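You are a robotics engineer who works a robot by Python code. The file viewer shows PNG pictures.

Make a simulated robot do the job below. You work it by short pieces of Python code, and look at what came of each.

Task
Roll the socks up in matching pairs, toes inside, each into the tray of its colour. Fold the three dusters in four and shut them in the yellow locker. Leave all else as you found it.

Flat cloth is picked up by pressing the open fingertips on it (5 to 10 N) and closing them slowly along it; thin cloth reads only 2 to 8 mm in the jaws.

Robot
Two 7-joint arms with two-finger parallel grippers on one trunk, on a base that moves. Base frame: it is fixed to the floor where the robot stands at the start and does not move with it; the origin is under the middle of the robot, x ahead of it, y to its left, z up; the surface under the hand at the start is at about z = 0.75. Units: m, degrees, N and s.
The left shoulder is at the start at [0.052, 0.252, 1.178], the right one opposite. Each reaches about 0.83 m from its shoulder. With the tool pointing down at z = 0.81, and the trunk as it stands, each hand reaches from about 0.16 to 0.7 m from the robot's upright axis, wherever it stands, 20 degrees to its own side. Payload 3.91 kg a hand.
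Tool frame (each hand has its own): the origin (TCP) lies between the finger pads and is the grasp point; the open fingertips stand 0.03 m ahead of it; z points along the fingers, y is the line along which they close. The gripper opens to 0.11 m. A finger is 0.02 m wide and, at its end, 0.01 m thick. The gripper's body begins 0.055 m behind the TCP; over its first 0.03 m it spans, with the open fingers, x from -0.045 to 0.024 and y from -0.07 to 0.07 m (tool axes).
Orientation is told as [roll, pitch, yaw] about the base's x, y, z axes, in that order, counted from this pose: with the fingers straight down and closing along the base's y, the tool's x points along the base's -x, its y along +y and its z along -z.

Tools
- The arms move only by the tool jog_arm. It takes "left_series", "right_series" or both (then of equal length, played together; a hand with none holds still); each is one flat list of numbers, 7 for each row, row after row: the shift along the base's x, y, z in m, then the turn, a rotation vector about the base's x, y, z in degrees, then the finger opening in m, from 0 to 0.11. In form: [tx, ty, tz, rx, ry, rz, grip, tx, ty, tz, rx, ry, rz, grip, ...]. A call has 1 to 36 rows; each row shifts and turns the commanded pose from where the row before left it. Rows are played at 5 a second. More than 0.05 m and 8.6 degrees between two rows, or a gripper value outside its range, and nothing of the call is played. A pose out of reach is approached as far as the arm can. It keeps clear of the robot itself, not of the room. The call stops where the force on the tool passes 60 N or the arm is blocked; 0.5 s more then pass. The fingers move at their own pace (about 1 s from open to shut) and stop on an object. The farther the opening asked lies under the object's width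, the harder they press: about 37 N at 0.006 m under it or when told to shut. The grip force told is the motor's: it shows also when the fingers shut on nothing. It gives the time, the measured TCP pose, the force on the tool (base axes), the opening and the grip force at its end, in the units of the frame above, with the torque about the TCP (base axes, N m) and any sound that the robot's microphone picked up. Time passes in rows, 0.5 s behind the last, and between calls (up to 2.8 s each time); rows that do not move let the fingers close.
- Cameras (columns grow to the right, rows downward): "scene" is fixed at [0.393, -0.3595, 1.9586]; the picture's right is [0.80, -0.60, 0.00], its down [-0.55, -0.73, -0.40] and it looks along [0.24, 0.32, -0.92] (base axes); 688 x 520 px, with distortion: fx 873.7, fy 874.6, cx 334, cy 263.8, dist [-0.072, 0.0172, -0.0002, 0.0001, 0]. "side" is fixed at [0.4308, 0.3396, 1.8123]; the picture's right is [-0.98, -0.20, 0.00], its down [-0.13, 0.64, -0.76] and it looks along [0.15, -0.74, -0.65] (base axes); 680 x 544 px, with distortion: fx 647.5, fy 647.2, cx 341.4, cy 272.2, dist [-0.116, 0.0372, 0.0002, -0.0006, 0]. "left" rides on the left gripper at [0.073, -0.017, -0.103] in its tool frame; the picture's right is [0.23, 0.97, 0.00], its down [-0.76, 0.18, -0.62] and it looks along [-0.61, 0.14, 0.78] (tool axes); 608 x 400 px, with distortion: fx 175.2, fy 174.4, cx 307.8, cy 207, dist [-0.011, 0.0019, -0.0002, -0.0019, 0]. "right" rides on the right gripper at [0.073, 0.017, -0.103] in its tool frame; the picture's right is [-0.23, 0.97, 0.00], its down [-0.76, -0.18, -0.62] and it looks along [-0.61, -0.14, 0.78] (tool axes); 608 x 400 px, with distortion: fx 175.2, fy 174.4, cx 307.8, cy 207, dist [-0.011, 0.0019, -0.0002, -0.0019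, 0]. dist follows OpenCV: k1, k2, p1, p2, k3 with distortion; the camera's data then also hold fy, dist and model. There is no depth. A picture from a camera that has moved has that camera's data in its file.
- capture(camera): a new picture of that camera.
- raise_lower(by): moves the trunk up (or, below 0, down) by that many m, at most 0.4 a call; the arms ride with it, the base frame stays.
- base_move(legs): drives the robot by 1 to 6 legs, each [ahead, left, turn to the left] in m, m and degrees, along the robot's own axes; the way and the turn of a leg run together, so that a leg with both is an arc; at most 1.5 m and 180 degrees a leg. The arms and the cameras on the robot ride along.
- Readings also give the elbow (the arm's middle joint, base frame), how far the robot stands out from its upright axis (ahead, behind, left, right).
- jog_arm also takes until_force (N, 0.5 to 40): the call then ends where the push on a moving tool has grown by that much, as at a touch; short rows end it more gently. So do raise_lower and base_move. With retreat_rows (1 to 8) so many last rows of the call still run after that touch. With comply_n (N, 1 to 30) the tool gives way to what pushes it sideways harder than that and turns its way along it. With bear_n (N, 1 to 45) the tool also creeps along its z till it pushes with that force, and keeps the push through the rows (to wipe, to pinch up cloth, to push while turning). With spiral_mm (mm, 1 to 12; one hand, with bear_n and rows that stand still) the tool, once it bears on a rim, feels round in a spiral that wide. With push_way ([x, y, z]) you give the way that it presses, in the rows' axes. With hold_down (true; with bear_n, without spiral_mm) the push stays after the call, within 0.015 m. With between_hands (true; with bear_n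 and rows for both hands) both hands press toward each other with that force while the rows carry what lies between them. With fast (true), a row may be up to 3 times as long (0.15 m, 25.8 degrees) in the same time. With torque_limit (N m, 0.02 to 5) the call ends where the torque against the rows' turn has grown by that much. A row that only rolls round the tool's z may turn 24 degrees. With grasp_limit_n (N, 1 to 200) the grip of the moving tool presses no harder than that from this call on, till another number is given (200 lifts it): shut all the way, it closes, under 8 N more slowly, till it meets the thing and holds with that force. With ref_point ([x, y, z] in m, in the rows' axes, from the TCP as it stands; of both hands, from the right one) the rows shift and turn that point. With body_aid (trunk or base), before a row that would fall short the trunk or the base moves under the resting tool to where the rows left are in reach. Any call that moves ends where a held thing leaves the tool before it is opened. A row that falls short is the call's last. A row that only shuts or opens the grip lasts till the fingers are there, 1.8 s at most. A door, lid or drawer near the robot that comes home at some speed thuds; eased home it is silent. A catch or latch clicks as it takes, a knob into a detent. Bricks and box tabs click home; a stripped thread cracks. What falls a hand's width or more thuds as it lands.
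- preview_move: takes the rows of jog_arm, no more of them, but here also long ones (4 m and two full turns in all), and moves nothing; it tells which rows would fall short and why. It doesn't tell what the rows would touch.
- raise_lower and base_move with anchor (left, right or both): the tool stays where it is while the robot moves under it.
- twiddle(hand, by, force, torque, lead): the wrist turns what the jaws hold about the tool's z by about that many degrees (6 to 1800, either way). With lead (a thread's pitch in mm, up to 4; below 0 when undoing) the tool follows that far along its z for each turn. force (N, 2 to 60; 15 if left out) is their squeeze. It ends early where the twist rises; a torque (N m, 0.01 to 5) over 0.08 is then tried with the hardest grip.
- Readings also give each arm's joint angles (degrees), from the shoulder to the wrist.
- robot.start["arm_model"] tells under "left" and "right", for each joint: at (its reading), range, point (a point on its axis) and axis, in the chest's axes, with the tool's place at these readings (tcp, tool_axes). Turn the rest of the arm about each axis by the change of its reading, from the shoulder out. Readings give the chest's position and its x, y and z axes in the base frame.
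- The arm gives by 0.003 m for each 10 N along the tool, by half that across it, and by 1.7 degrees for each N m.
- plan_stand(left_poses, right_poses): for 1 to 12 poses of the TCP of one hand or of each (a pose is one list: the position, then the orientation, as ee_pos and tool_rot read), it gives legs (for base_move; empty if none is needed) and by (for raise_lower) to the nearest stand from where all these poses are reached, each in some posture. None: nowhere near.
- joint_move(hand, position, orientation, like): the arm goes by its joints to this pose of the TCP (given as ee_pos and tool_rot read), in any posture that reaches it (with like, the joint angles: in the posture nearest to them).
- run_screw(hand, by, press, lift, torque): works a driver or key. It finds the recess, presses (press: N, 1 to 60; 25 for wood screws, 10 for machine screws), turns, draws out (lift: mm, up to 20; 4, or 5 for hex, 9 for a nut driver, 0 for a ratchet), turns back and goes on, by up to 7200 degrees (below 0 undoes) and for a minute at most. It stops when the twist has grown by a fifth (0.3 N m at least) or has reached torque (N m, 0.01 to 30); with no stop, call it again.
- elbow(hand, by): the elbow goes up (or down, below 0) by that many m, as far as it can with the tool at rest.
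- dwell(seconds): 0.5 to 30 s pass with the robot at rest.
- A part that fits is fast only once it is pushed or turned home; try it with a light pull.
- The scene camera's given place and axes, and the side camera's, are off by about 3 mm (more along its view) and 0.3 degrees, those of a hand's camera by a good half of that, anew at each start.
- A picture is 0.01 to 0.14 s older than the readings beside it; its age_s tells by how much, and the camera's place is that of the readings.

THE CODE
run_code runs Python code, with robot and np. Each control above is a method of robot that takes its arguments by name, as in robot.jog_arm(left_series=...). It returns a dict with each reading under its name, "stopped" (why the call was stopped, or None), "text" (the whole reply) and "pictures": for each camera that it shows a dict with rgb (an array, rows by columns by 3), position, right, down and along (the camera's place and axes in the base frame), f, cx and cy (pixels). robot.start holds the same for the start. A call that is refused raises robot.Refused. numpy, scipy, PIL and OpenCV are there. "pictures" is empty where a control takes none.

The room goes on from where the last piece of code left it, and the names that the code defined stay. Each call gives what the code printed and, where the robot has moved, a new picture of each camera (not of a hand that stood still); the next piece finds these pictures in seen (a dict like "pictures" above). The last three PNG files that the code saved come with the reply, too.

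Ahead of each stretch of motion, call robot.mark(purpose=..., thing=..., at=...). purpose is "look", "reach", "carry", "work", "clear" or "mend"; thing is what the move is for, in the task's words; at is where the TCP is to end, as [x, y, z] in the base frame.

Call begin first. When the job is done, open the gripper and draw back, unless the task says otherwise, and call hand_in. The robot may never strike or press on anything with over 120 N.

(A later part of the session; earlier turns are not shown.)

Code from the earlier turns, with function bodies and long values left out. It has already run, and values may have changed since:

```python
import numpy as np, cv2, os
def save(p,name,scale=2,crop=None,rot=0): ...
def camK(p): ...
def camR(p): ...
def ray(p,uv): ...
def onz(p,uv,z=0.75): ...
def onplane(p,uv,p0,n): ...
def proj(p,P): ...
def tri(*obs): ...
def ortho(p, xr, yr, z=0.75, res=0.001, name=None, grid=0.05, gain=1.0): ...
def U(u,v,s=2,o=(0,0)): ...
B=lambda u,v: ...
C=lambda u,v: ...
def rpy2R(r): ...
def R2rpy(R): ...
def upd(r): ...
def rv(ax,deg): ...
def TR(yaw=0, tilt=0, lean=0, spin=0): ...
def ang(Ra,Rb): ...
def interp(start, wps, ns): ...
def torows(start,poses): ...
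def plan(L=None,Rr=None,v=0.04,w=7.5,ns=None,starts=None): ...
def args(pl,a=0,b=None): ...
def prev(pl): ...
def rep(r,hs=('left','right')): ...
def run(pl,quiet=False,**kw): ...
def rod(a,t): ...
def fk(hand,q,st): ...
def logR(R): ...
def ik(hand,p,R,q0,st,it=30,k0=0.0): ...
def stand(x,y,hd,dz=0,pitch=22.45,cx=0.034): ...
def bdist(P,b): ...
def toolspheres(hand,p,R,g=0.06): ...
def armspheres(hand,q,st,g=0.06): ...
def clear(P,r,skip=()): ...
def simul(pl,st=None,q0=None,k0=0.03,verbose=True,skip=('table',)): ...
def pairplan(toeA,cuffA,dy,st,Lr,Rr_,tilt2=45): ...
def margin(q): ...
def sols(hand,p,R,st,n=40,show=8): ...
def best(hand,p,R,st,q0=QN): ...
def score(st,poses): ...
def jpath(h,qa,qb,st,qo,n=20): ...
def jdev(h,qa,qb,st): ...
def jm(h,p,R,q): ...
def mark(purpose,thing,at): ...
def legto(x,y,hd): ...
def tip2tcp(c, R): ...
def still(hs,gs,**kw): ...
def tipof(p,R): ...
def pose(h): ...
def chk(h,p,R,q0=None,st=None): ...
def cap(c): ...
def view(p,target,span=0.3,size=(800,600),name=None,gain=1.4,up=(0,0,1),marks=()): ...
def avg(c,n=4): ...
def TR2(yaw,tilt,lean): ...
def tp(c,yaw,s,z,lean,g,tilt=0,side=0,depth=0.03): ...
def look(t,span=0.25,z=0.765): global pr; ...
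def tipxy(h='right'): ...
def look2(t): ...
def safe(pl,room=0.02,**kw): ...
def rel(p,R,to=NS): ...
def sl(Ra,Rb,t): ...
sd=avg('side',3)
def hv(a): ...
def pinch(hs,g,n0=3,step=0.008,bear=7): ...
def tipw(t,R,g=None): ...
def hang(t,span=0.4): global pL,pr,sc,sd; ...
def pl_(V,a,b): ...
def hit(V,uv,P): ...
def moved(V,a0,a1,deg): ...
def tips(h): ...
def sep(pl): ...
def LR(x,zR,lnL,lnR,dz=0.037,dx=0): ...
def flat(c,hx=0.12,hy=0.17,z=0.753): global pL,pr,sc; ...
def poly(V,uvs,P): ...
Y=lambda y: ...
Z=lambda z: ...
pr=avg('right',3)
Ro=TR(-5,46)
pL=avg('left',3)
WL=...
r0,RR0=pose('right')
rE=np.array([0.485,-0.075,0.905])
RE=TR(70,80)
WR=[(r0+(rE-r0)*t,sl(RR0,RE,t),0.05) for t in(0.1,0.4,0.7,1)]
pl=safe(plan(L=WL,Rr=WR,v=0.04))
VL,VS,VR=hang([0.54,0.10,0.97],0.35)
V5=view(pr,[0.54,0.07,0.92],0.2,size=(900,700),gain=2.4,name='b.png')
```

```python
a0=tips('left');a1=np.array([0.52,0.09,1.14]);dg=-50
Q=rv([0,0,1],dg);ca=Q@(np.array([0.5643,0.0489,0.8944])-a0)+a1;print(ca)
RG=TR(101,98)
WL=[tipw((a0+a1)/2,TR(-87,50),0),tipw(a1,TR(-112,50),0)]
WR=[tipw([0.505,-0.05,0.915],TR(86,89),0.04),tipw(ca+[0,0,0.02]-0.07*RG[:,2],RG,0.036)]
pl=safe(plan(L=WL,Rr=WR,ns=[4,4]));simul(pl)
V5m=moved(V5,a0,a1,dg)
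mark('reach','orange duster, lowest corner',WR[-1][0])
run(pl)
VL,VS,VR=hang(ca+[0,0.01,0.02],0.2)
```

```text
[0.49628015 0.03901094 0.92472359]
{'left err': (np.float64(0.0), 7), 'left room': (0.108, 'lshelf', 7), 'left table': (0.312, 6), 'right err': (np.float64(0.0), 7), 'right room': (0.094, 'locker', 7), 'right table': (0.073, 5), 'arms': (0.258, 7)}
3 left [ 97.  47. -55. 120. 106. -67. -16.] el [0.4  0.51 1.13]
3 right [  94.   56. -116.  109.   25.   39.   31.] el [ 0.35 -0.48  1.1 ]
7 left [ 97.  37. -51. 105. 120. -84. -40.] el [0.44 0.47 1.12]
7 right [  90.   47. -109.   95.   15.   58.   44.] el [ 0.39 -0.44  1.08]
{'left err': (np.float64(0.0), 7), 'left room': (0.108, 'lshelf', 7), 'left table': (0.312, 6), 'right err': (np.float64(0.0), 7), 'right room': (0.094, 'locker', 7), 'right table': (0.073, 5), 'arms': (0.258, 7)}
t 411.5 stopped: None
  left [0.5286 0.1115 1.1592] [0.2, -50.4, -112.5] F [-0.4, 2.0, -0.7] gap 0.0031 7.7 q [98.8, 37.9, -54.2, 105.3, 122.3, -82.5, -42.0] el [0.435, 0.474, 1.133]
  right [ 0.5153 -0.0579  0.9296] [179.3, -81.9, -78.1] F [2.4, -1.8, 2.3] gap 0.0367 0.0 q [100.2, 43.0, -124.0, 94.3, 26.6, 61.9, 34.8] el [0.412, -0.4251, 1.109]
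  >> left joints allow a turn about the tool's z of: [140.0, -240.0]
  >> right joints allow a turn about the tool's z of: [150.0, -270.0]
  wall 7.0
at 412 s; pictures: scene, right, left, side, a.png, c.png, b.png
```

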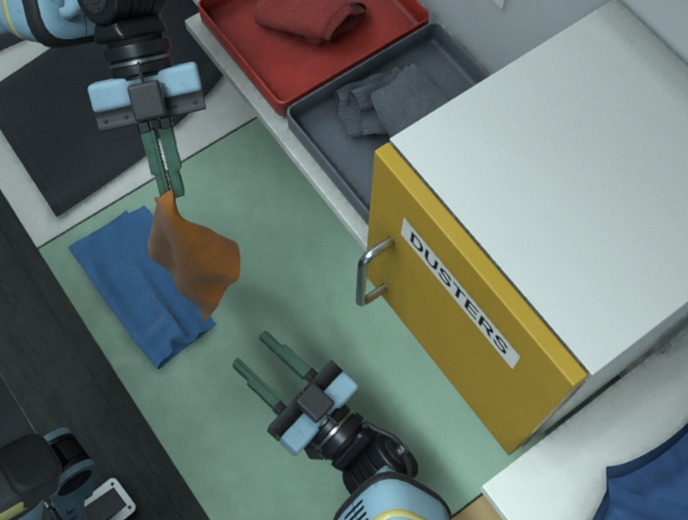

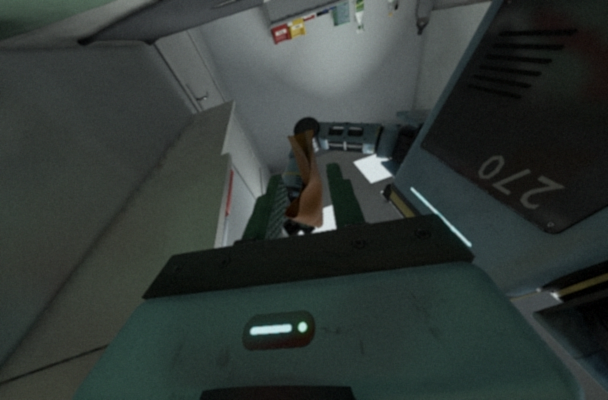

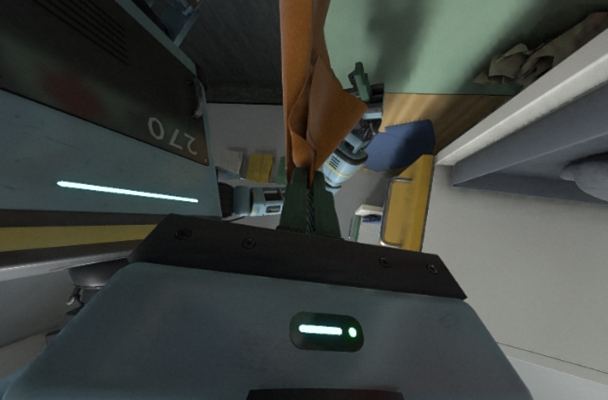

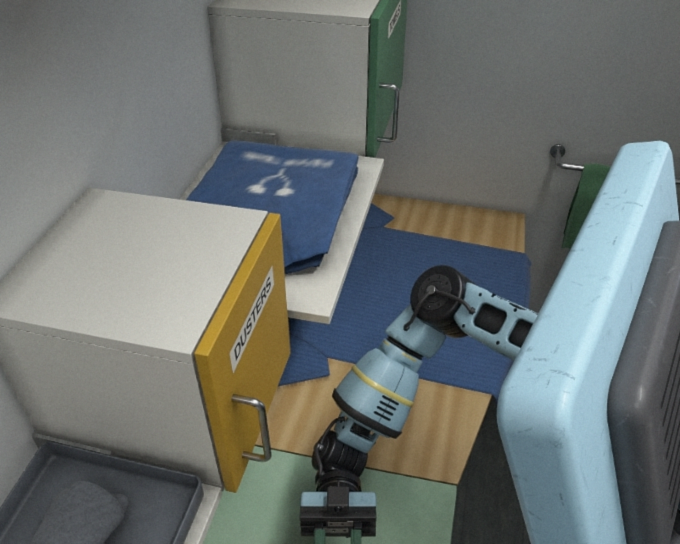

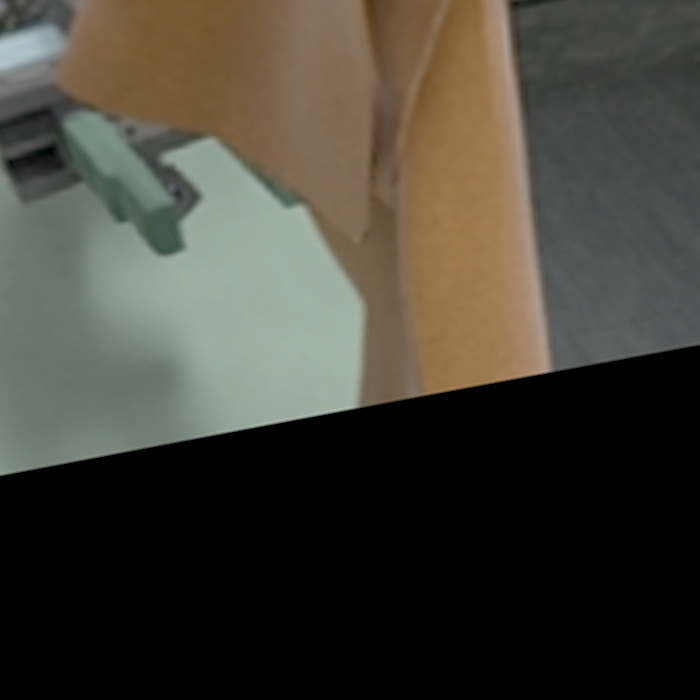

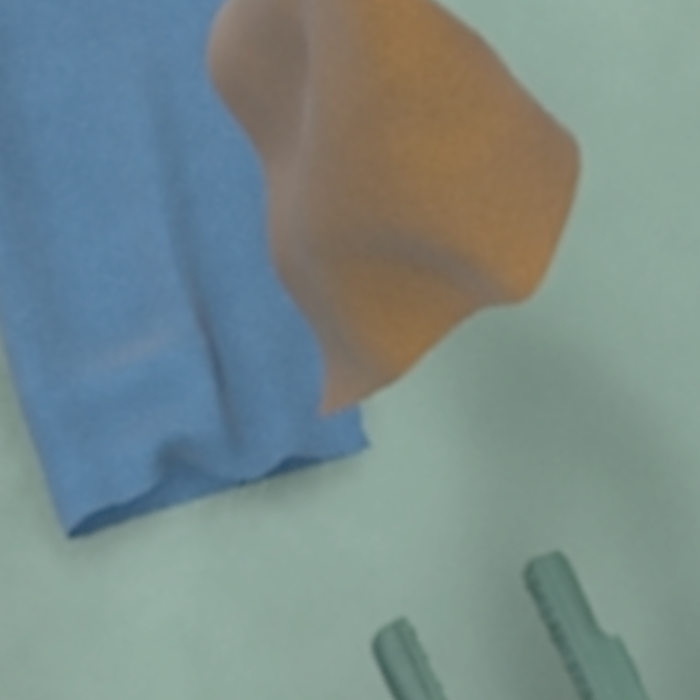

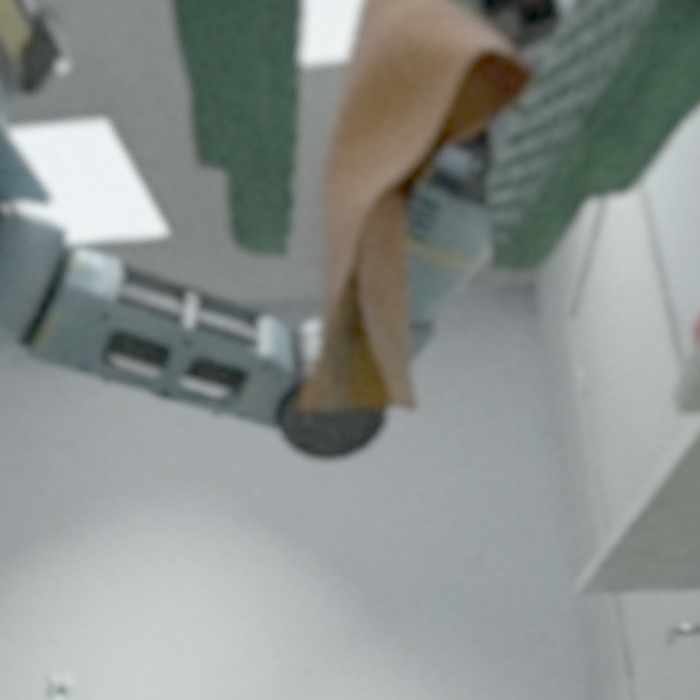

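```python
print(tri((VR,(303,407)),(VS,(322,415))))
print(tri((VR,(303,407)),(V5m,(608,463))))
print('edge 2cm up',tri((VR,(345,290)),(VS,(395,378))), tri((VR,(380,195)),(VS,(470,312))))
print('other corner',tri((VR,(415,407)),(V5m,(445,412))))
print('bottom edge', [onz(VS,uv,z).round(3) for uv,z in(((322,350),0.93),((272,260),0.94),((262,170),0.95))])
```

```text
(array([0.4851, 0.0396, 0.9238]), [0.0004, 0.0004])
(array([0.4855, 0.035 , 0.9217]), [0.0001, 0.0001])
edge 2cm up (array([0.5009, 0.0329, 0.9555]), [0.0044, 0.0044]) (array([0.5164, 0.034 , 0.9889]), [0.01, 0.01])
other corner (array([0.5137, 0.0775, 0.9391]), [0.0009, 0.0009])
bottom edge [array([0.49 , 0.057, 0.93 ]), array([0.482, 0.084, 0.94 ]), array([0.485, 0.108, 0.95 ])]
at 412 s; pictures: none, as the robot has not moved
```

```python
ca=np.array([0.485,0.038,0.923])
RG=TR(94,101,0,-18);print(RG.round(2))
g1=ca+0.027*RG[:,2]-0.016*RG[:,0]
WR=[tipw(g1-0.045*RG[:,2],RG,0.03),tipw(g1,RG,0.03)]
pl=safe(plan(Rr=WR,ns=[4,3]));simul(pl)
mark('reach','orange duster, lowest corner',WR[-1][0])
run(pl)
VL,VS,VR=hang(ca+[0.005,0.015,0.015],0.12)
```

```text
[[-0.32 -0.94 -0.07]
 [ 0.16 -0.13  0.98]
 [-0.93  0.3   0.19]]
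{'right err': (np.float64(0.0), 6), 'right room': (0.081, 'rshelf', 0), 'right table': (0.072, 0), 'arms': (0.215, 6)}
3 right [  89.   44. -112.  102.   29.   49.   45.] el [ 0.39 -0.43  1.07]
6 right [  85.   40. -105.  103.   28.   41.   47.] el [ 0.4  -0.41  1.05]
{'right err': (np.float64(0.0), 6), 'right room': (0.081, 'rshelf', 0), 'right table': (0.072, 0), 'arms': (0.215, 6)}
t 413.5 stopped: None
  right [0.4902 0.0323 0.9383] [121.8, -69.1, -26.4] F [2.5, -1.3, 2.0] gap 0.0297 0.0 q [94.3, 36.8, -118.4, 103.4, 41.9, 45.9, 36.0] el [0.4249, -0.3941, 1.08]
  >> right joints allow a turn about the tool's z of: [150.0, -290.0]
  wall 5.1
at 413 s; pictures: scene, right, side, a.png, c.png, b.png
```

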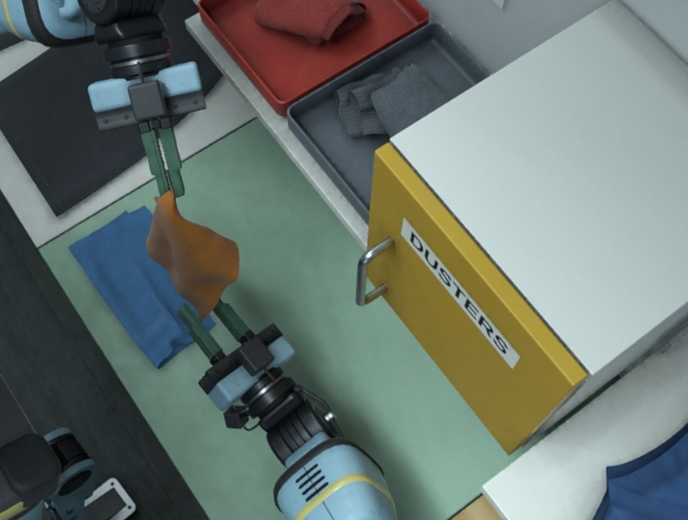

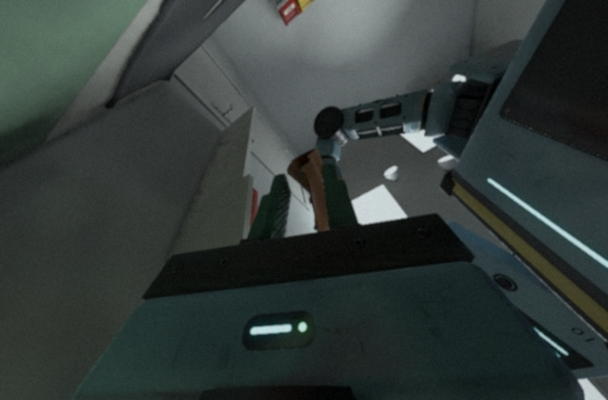

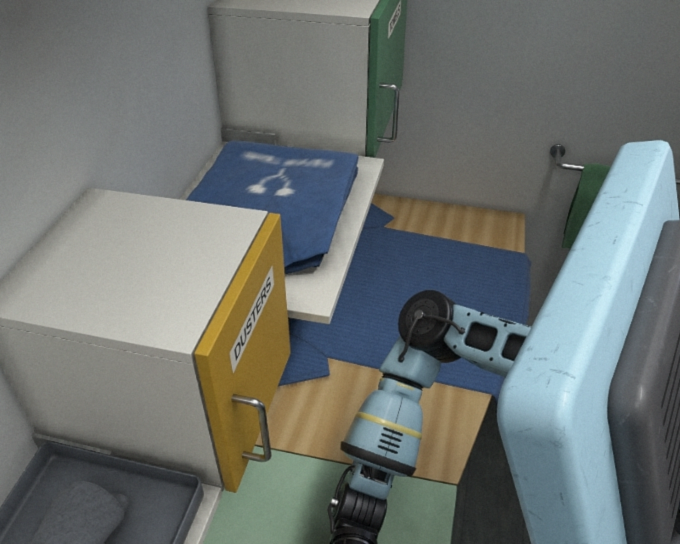

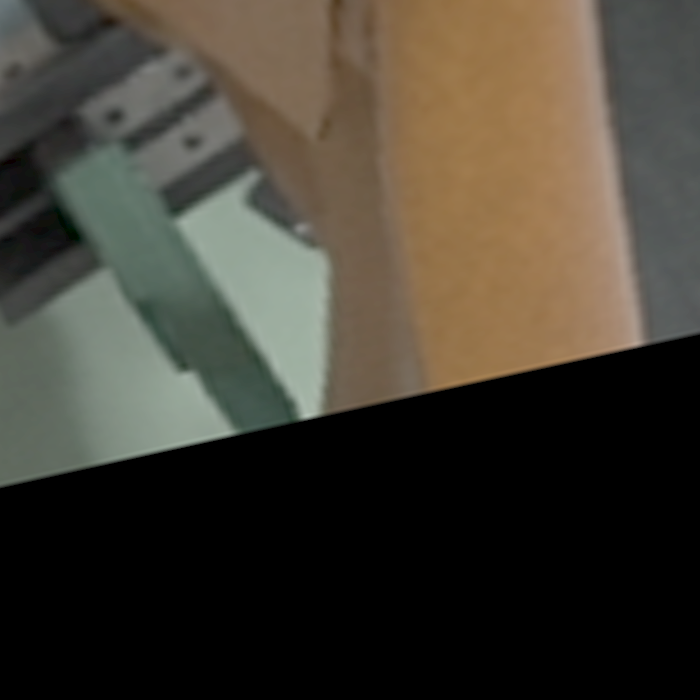

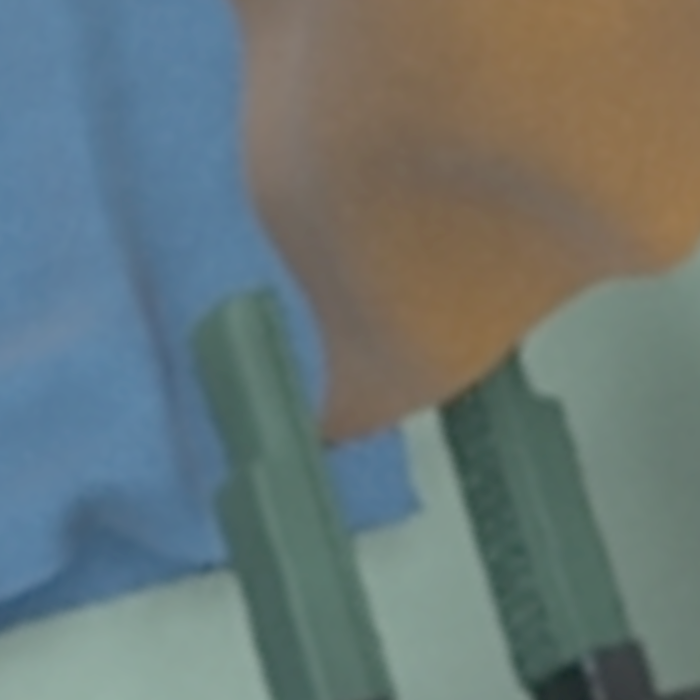

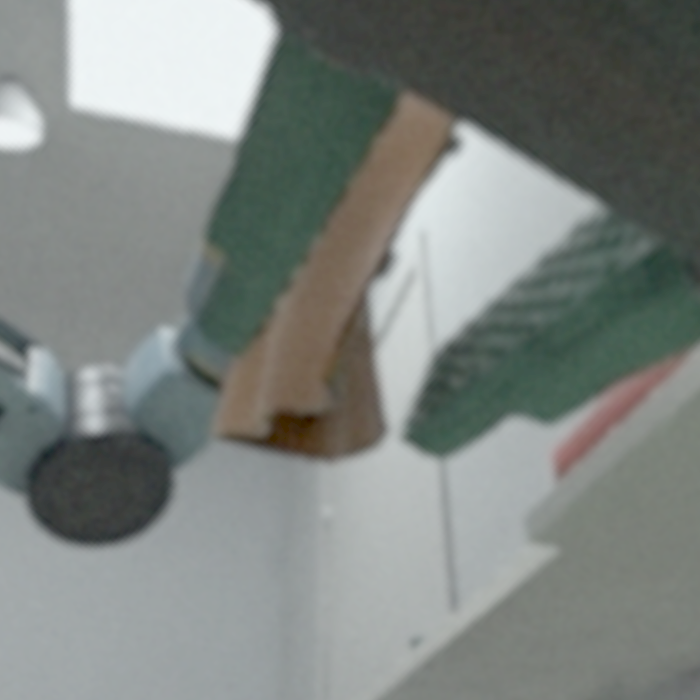

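```python
r=still(('right',),[0.02,0.01,0,0])
WR=[tipw([0.50,0.02,1.0],TR(92,72,0,-10),0),tipw([0.51,-0.01,1.07],TR(90,45),0),tipw([0.515,-0.015,1.115],TR(90,28),0),(None,None,0)]
WL=[tipw([0.515,0.12,1.115],TR(-104,56),0),tipw([0.51,0.15,1.07],TR(-96,64),0),tipw([0.505,0.15,1.02],TR(-90,72),0),tipw([0.50,0.16,1.0],TR(-88,75),0.04)]
pl=plan(L=WL,Rr=WR,ns=[4,4,3,3]);simul(pl);print(sep(pl))
```

```text
t 414.8 stopped: None
  right [0.4903 0.0323 0.9382] [121.7, -69.1, -26.4] F [2.5, -1.7, 2.1] gap 0.002 36.7 q [94.2, 36.8, -118.4, 103.3, 41.9, 46.0, 36.0] el [0.4249, -0.3941, 1.08]
  >> right joints allow a turn about the tool's z of: [150.0, -290.0]
3 left [ 88.  47. -48. 113. 121. -75. -40.] el [0.39 0.52 1.1 ]
3 right [ 126.   46. -129.  122.   25.   20.   61.] el [ 0.41 -0.44  1.22]
7 left [ 70.  56. -40. 120. 121. -65. -47.] el [0.33 0.55 1.06]
7 right [ 165.   30. -146.  124.    5.   24.   97.] el [ 0.36 -0.37  1.4 ]
10 left [ 52.  58. -35. 122. 120. -53. -56.] el [0.28 0.56 1.03]
10 right [ 169.   27. -135.  116.  -25.   42.  135.] el [ 0.35 -0.35  1.42]
13 left [ 43.  57. -29. 122. 122. -52. -62.] el [0.25 0.56 1.01]
13 right [ 163.   32. -127.  116.  -36.   46.  144.] el [ 0.36 -0.37  1.4 ]
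{'left err': (np.float64(0.0), 13), 'left room': (0.093, 'lshelf', 6), 'left table': (0.195, 13), 'right err': (np.float64(0.009), 9), 'right room': (0.029, 'handle', 9), 'right table': (0.113, 0), 'arms': (0.171, 4)}
[0.187, 0.174, 0.162, 0.153, 0.148, 0.149, 0.155, 0.16, 0.166, 0.179, 0.191, 0.197, 0.204, 0.21]
at 415 s; pictures: scene, right, side
```

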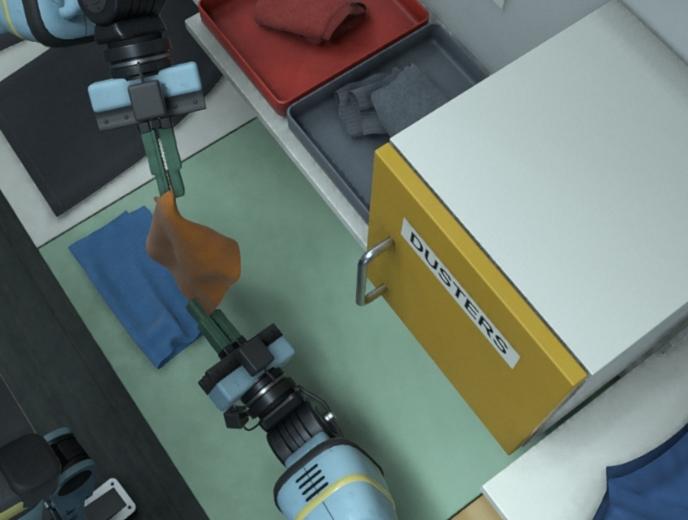

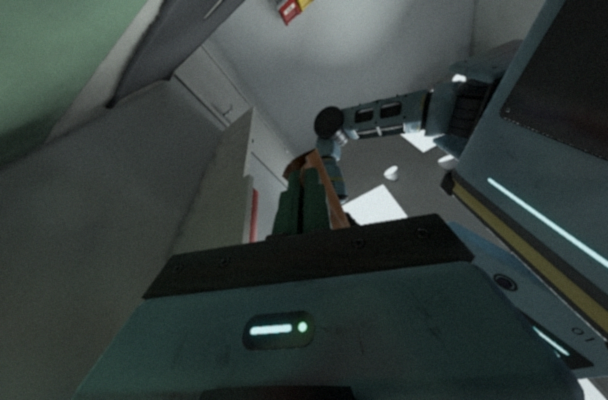

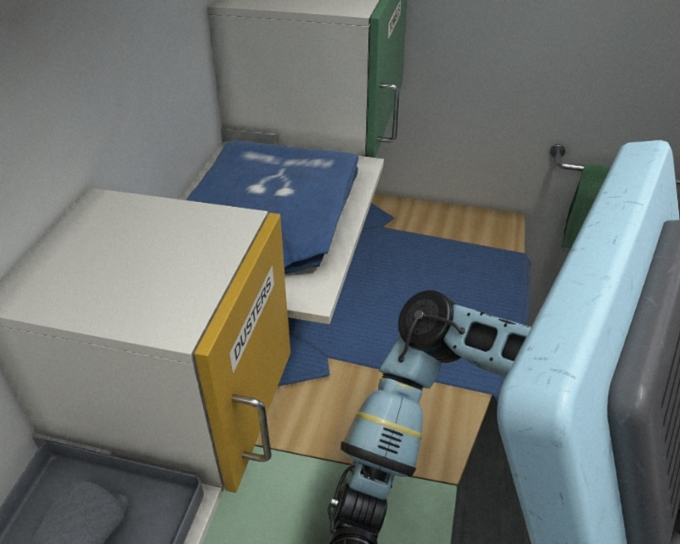

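```python
WR=[tipw([0.50,0.04,0.945],TR(72,82,0,-8),0),tipw([0.51,0.02,0.98],TR(58,58),0),tipw([0.515,-0.005,1.06],TR(72,38),0),tipw([0.515,-0.015,1.115],TR(85,30),0),(None,None,0)]
WL=[tipw([0.52,0.10,1.13],TR(-107,52),0),tipw([0.517,0.12,1.115],TR(-102,56),0),tipw([0.51,0.15,1.07],TR(-96,64),0),tipw([0.505,0.15,1.03],TR(-90,72),0),tipw([0.50,0.16,1.01],TR(-88,75),0.04)]
pl=plan(L=WL,Rr=WR,ns=[4,4,4,3,3]);simul(pl);print(sep(pl))
r=robot.preview_move(**args(pl,0,36));print(r['text'][:800])
```

```text
3 left [ 94.  41. -51. 110. 119. -79. -38.] el [0.42 0.49 1.12]
3 right [ 59.  50. -72. 126.  55.  -8.   3.] el [ 0.31 -0.45  1.  ]
7 left [ 86.  46. -46. 114. 118. -75. -38.] el [0.39 0.51 1.09]
7 right [ 59.  40. -53. 140.  40. -62.  22.] el [ 0.34 -0.41  0.97]
11 left [ 68.  55. -38. 120. 119. -66. -46.] el [0.33 0.55 1.05]
11 right [ 87.  37. -51. 130.  80. -83.  12.] el [ 0.42 -0.4   1.08]
14 left [ 52.  57. -32. 123. 119. -55. -54.] el [0.28 0.56 1.02]
14 right [101.  33. -52. 119.  97. -92.  -1.] el [ 0.45 -0.38  1.14]
17 left [ 42.  57. -27. 123. 120. -53. -59.] el [0.25 0.56 1.01]
17 right [103.  35. -55. 119.  98. -90.  -1.] el [ 0.45 -0.38  1.15]
{'left err': (np.float64(0.0), 17), 'left room': (0.094, 'lshelf', 10), 'left table': (0.205, 17), 'right err': (np.float64(0.0), 17), 'right room': (0.035, 'handle', 14), 'right table': (0.093, 0), 'arms': (0.164, 8)}
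[0.201, 0.2, 0.198, 0.196, 0.192, 0.185, 0.176, 0.168, 0.159, 0.152, 0.152, 0.155, 0.162, 0.175, 0.186, 0.192, 0.198, 0.205]
every row is in reach
at 415 s; pictures: scene, side
```

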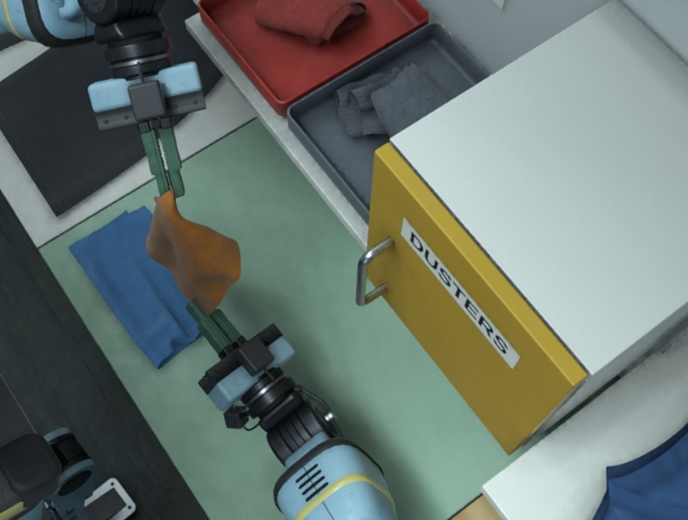

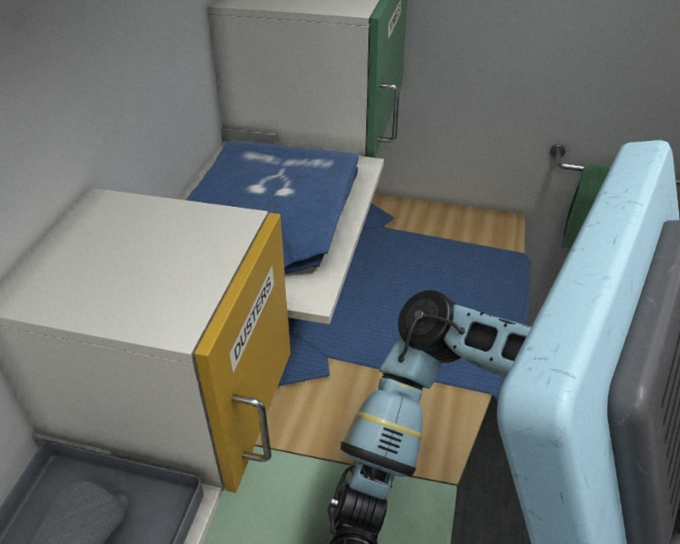

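```python
WR=[tipw([0.51,0.045,0.942],TR(66,82,0,-8),0),tipw([0.535,0.03,0.975],TR(56,58),0)]
WL=[tipw([0.525,0.10,1.13],TR(-107,52),0),tipw([0.53,0.12,1.115],TR(-102,56),0)]
pl=safe(plan(L=WL,Rr=WR,ns=[4,4]));print(sep(pl))
mark('work','orange duster, spreading',[0.515,-0.03,1.14])
run(pl)
```

```text
{'left err': (np.float64(0.0), 8), 'left room': (0.095, 'lshelf', 8), 'left table': (0.278, 8), 'right err': (np.float64(0.0), 8), 'right room': (0.069, 'handle', 8), 'right table': (0.091, 0), 'arms': (0.152, 8)}
[0.201, 0.201, 0.2, 0.198, 0.196, 0.193, 0.186, 0.176, 0.167]
t 417.7 stopped: None
  left [0.5351 0.1447 1.1313] [-0.2, -55.7, -101.7] F [-0.8, 1.1, -0.7] gap 0.0031 8.1 q [90.2, 47.4, -51.1, 111.5, 120.7, -73.3, -40.9] el [0.393, 0.517, 1.107]
  right [0.5217 0.0089 0.991 ] [0.5, -58.0, 55.7] F [2.0, -0.4, 1.8] gap 0.002 37.0 q [52.3, 31.1, -44.7, 135.4, 39.2, -67.6, 14.6] el [0.3281, -0.37, 0.9349]
  >> left joints allow a turn about the tool's z of: [140.0, -240.0]
  >> right joints allow a turn about the tool's z of: [140.0, -300.0]
  wall 13.2
at 418 s; pictures: scene, right, left, side
```

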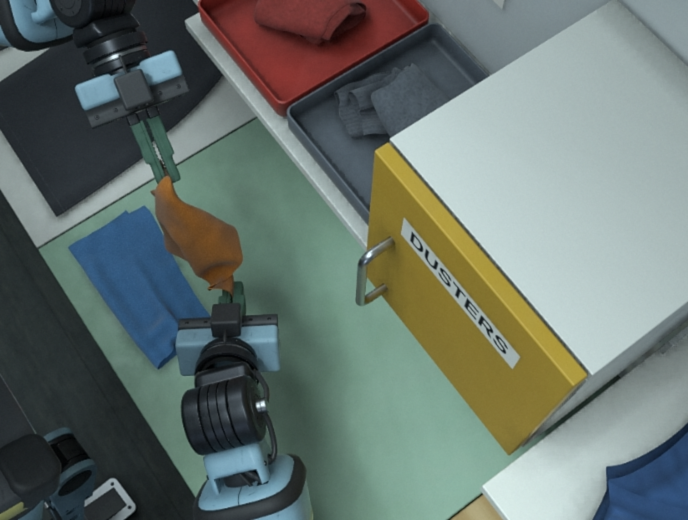

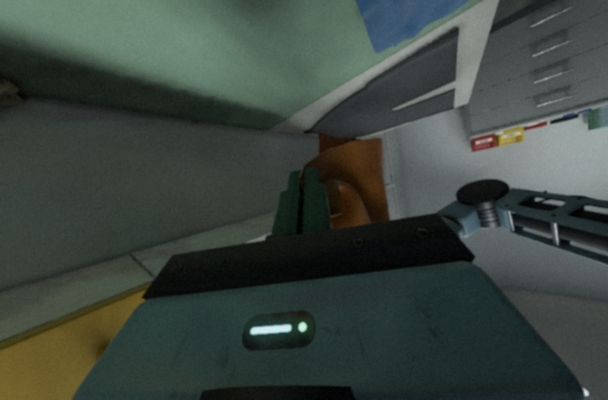

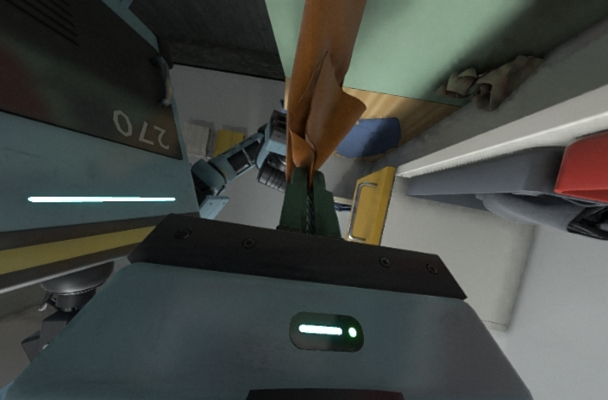

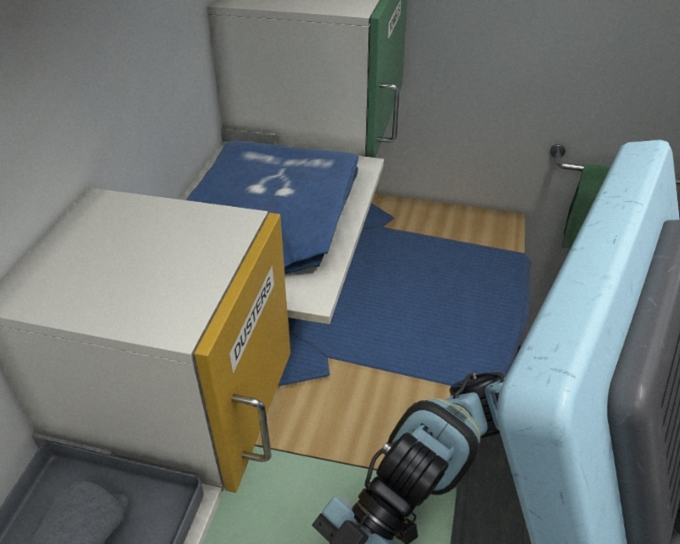

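```python
WR=[tipw([0.522,-0.005,1.06],TR(72,38),0),tipw([0.515,-0.025,1.115],TR(85,30),0),(None,None,0),(None,None,0)]
WL=[tipw([0.52,0.14,1.06],TR(-96,64),0),tipw([0.51,0.10,0.985],TR(-90,74),0),tipw([0.508,0.10,0.97],TR(-88,76),0.04),tipw([0.50,0.115,0.905],TR(-86,82),0.04)]
pl=safe(plan(L=WL,Rr=WR,ns=[4,4,3,3]));print(sep(pl))
run(pl)
VL,VS,VR=hang([0.515,-0.01,0.93],0.35)
```

```text
{'left err': (np.float64(0.0), 13), 'left room': (0.082, 'shelf', 4), 'left table': (0.082, 13), 'right err': (np.float64(0.0), 13), 'right room': (0.034, 'handle', 7), 'right table': (0.152, 0), 'arms': (0.154, 0)}
[0.151, 0.143, 0.141, 0.145, 0.15, 0.158, 0.171, 0.18, 0.184, 0.187, 0.192, 0.203, 0.225, 0.253]
t 421.4 stopped: None
  left [0.4979 0.1444 0.9095] [1.5, -82.5, -87.4] F [-1.5, -0.3, -0.8] gap 0.0403 0.0 q [39.3, 50.0, -43.5, 111.9, 128.5, -41.9, -85.2] el [0.2501, 0.5301, 0.967]
  right [ 0.5133 -0.0396  1.1415] [0.1, -29.9, 85.0] F [1.1, -0.6, 1.3] gap 0.002 37.3 q [94.6, 30.5, -44.1, 119.3, 94.7, -99.2, -0.7] el [0.4509, -0.367, 1.1109]
  >> left joints allow a turn about the tool's z of: [100.0, -280.0]
  >> right joints allow a turn about the tool's z of: [170.0, -170.0]
  wall 14.5
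at 422 s; pictures: scene, right, left, side, a.png, c.png, b.png
```

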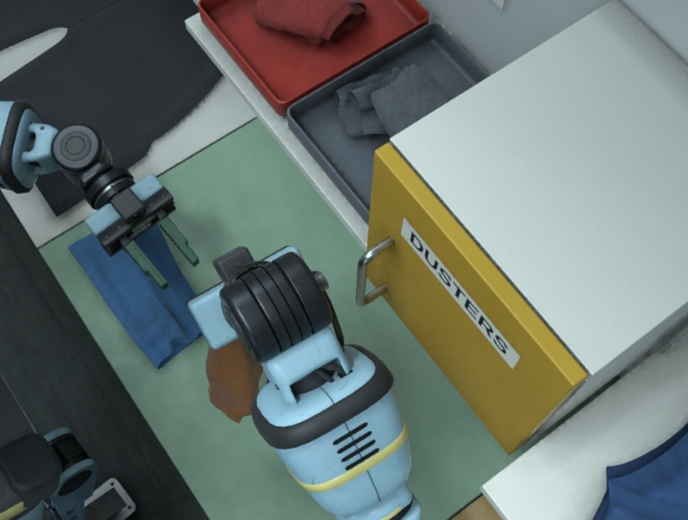

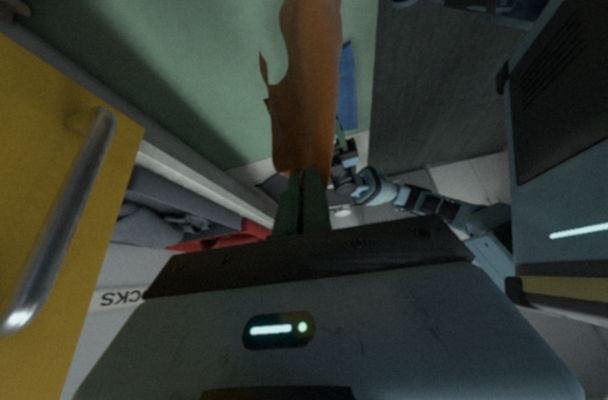

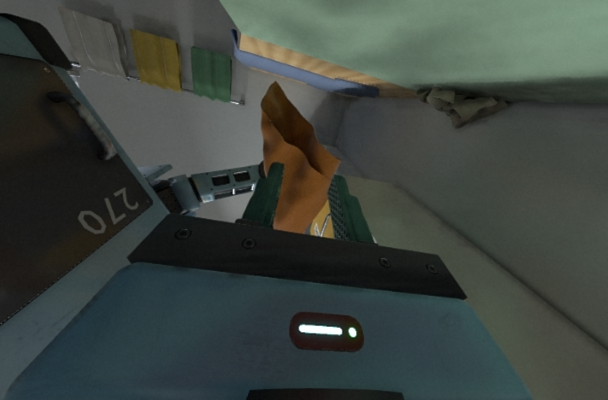

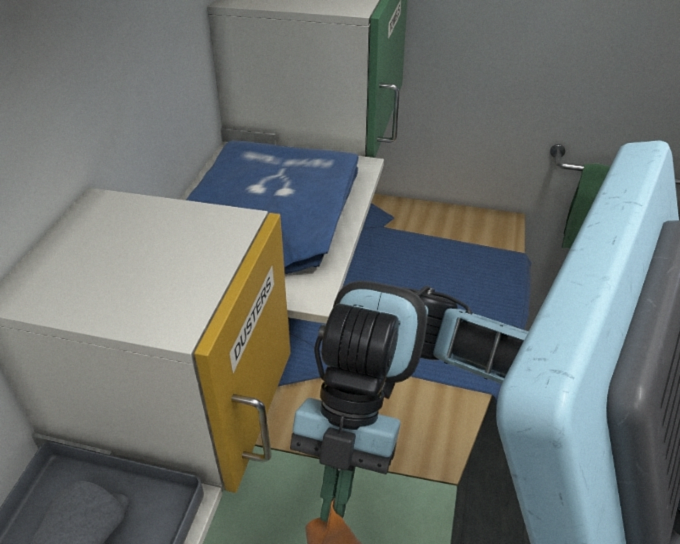

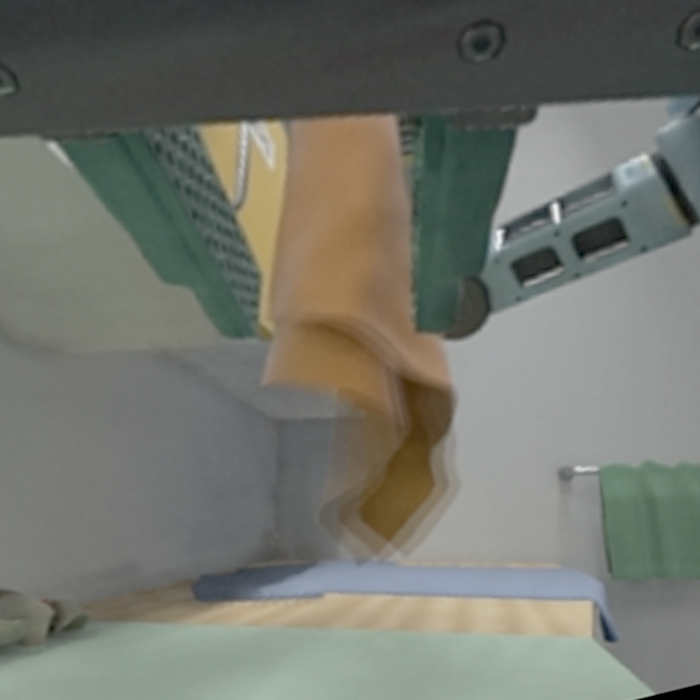

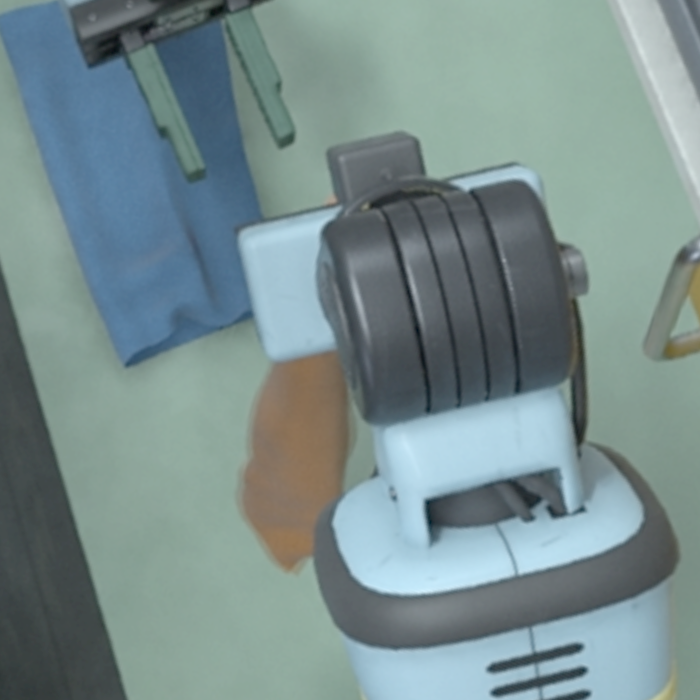

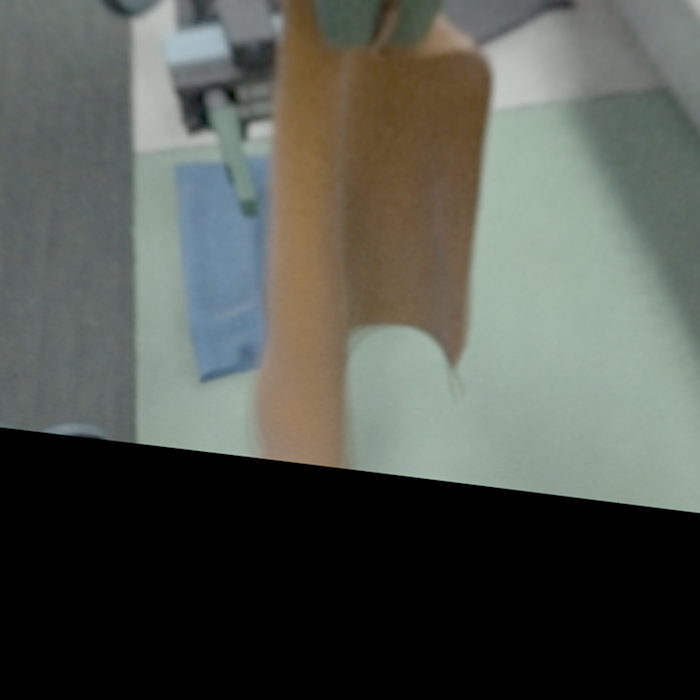

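```python
VL,VS,VR=hang([0.515,-0.01,0.95],0.3)
V7=view(sd,[0.515,-0.02,1.08],0.2,size=(600,500),gain=1.8,name='c.png')
```

```text
at 425 s; pictures: a.png, b.png, c.png
```

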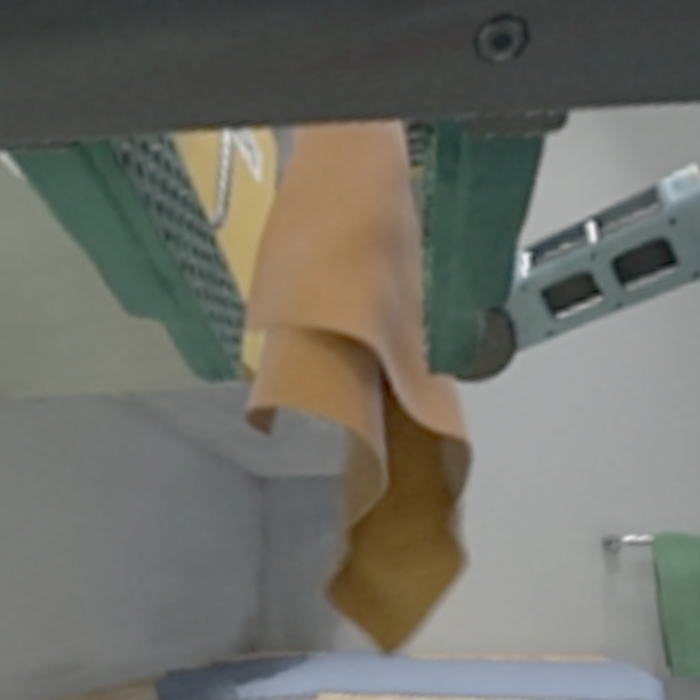

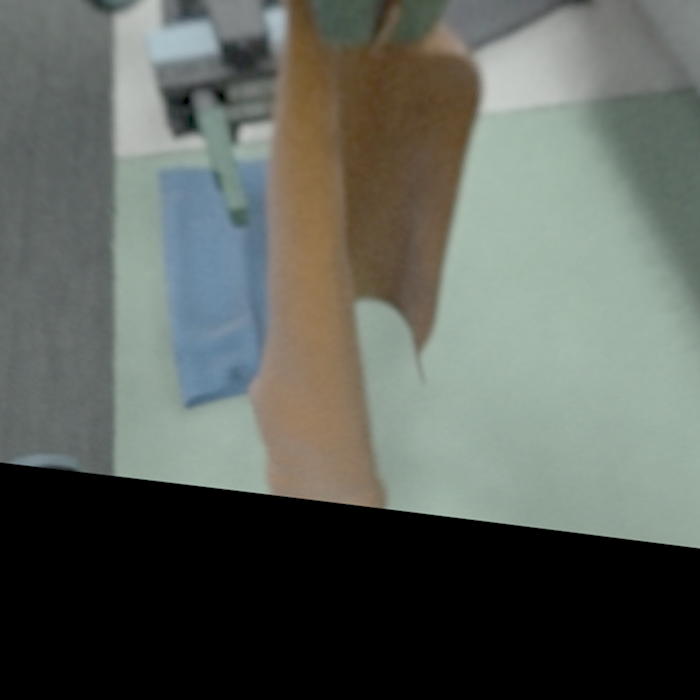

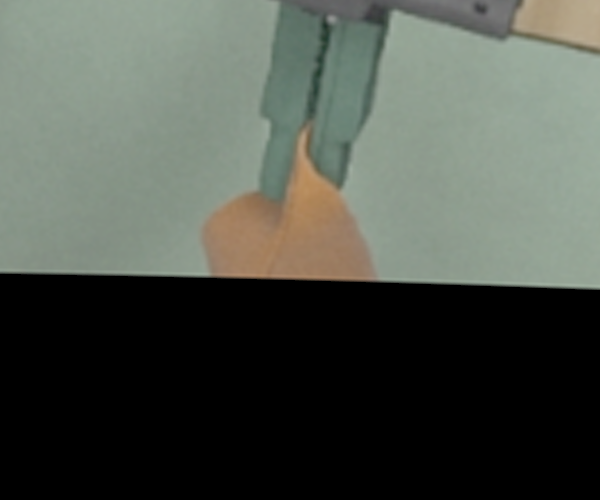

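```python
a0=tips('right');print(a0)
o=np.array(VL['position']);d=ray(VL,(246,328))
for s in (0.22,0.24,0.26,0.28): X=o+s*d;print(s,X.round(3),np.linalg.norm(X-a0).round(3))
print('2nd corner',tri((VL,(268,432)),(VR,(425,383))), 'fold',tri((VL,(470,445)),(VR,(250,395))))
for tR,hR,sp,tl in(([0.45,0.02,1.11],150,0,30),([0.46,0.03,1.10],150,0,30),([0.47,0.02,1.11],120,30,30)):
    WR=[tipw(tR,TR(hR,tl,0,sp),0)]
    WL=[(np.array([tR[0]-0.02,tR[1]+0.02,0.91])+0.125*hv(62),TR(-118,85),0.04)]
    pl=plan(L=WL,Rr=WR,w=8.3); print(pl['ns']); simul(pl)
```

```text
[ 0.51455122 -0.02469773  1.11549314]
0.22 [0.538 0.061 0.933] 0.203
0.24 [0.544 0.044 0.941] 0.19
0.26 [0.55  0.026 0.948] 0.179
0.28 [0.556 0.008 0.955] 0.169
2nd corner (array([ 0.5507, -0.0149,  0.9164]), [0.0005, 0.0005]) fold (array([4.672e-01, 6.000e-04, 9.050e-01]), [0.0001, 0.0001])
[8]
7 left [ 49.  35. -40.  92. 128. -86. -88.] el [0.31 0.47 0.94]
7 right [ 105.   19.  -60.  104.  118. -104.  -57.] el [ 0.48 -0.3   1.16]
{'left err': (np.float64(0.0), 7), 'left room': (0.078, 'lshelf', 7), 'left table': (0.077, 6), 'right err': (np.float64(0.0), 7), 'right room': (0.033, 'rshelf', 7), 'right table': (0.304, 0), 'arms': (0.238, 7)}
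[8]
7 left [ 50.  35. -39.  89. 128. -88. -88.] el [0.31 0.47 0.94]
7 right [ 105.   18.  -62.  102.  116. -103.  -58.] el [ 0.49 -0.29  1.15]
{'left err': (np.float64(0.0), 7), 'left room': (0.067, 'lshelf', 7), 'left table': (0.077, 6), 'right err': (np.float64(0.0), 7), 'right room': (0.027, 'handle', 7), 'right table': (0.304, 0), 'arms': (0.229, 7)}
[8]
7 left [ 51.  33. -40.  87. 128. -88. -88.] el [0.32 0.46 0.94]
7 right [101.  25. -55. 112. 109. -96. -60.] el [ 0.47 -0.33  1.14]
{'left err': (np.float64(0.0), 7), 'left room': (0.063, 'lshelf', 7), 'left table': (0.077, 6), 'right err': (np.float64(0.0), 7), 'right room': (0.035, 'handle', 0), 'right table': (0.303, 0), 'arms': (0.243, 7)}
at 425 s; pictures: none, as the robot has not moved
```

```python
a1=np.array([0.465,0.0,1.11]);dg=58
VLm=moved(VL,a0,a1,dg)
WR=[tipw([0.485,-0.01,1.113],TR(114,30),0),tipw(a1,TR(143,30),0)]
WL=[tipw([0.48,0.125,0.925],TR(-102,86),0.036),tipw([0.452,0.125,0.943],TR(-118,90),0.036)]
pl=safe(plan(L=WL,Rr=WR,ns=[5,6]));simul(pl)
mark('reach','orange duster, second corner',WL[-1][0])
run(pl)
cap('scene');VL,VS,VR=hang([0.425,0.05,0.94],0.2)
```

```text
{'left err': (np.float64(0.0), 10), 'left room': (0.088, 'lshelf', 10), 'left table': (0.084, 0), 'right err': (np.float64(0.0), 10), 'right room': (0.032, 'handle', 10), 'right table': (0.304, 0), 'arms': (0.218, 10)}
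4 left [ 40.  43. -36. 105. 130. -66. -85.] el [0.26 0.5  0.95]
4 right [100.  29. -52. 113. 108. -97. -27.] el [ 0.46 -0.36  1.13]
10 left [ 43.  36. -33.  99. 130. -85. -83.] el [0.29 0.47 0.93]
10 right [ 106.   24.  -61.  105.  118. -101.  -54.] el [ 0.47 -0.33  1.16]
{'left err': (np.float64(0.0), 10), 'left room': (0.088, 'lshelf', 10), 'left table': (0.084, 0), 'right err': (np.float64(0.0), 10), 'right room': (0.032, 'handle', 10), 'right table': (0.304, 0), 'arms': (0.218, 10)}
t 427.6 stopped: None
  left [0.4654 0.1512 0.9434] [-9.4, -89.9, -109.0] F [-0.3, 2.0, -0.7] gap 0.0372 0.1 q [51.1, 42.6, -47.0, 99.1, 139.2, -78.7, -89.9] el [0.3051, 0.4968, 0.9631]
  right [ 0.4767 -0.0091  1.1351] [-0.1, -29.8, 143.1] F [0.8, -0.9, 0.5] gap 0.002 37.0 q [104.8, 24.0, -59.7, 105.5, 117.6, -102.0, -53.8] el [0.4752, -0.328, 1.155]
  >> left joints allow a turn about the tool's z of: [100.0, -280.0]
  >> right joints allow a turn about the tool's z of: [260.0, -120.0]
  wall 11.2
at 428 s; pictures: scene, right, left, side, a.png, c.png, b.png
```

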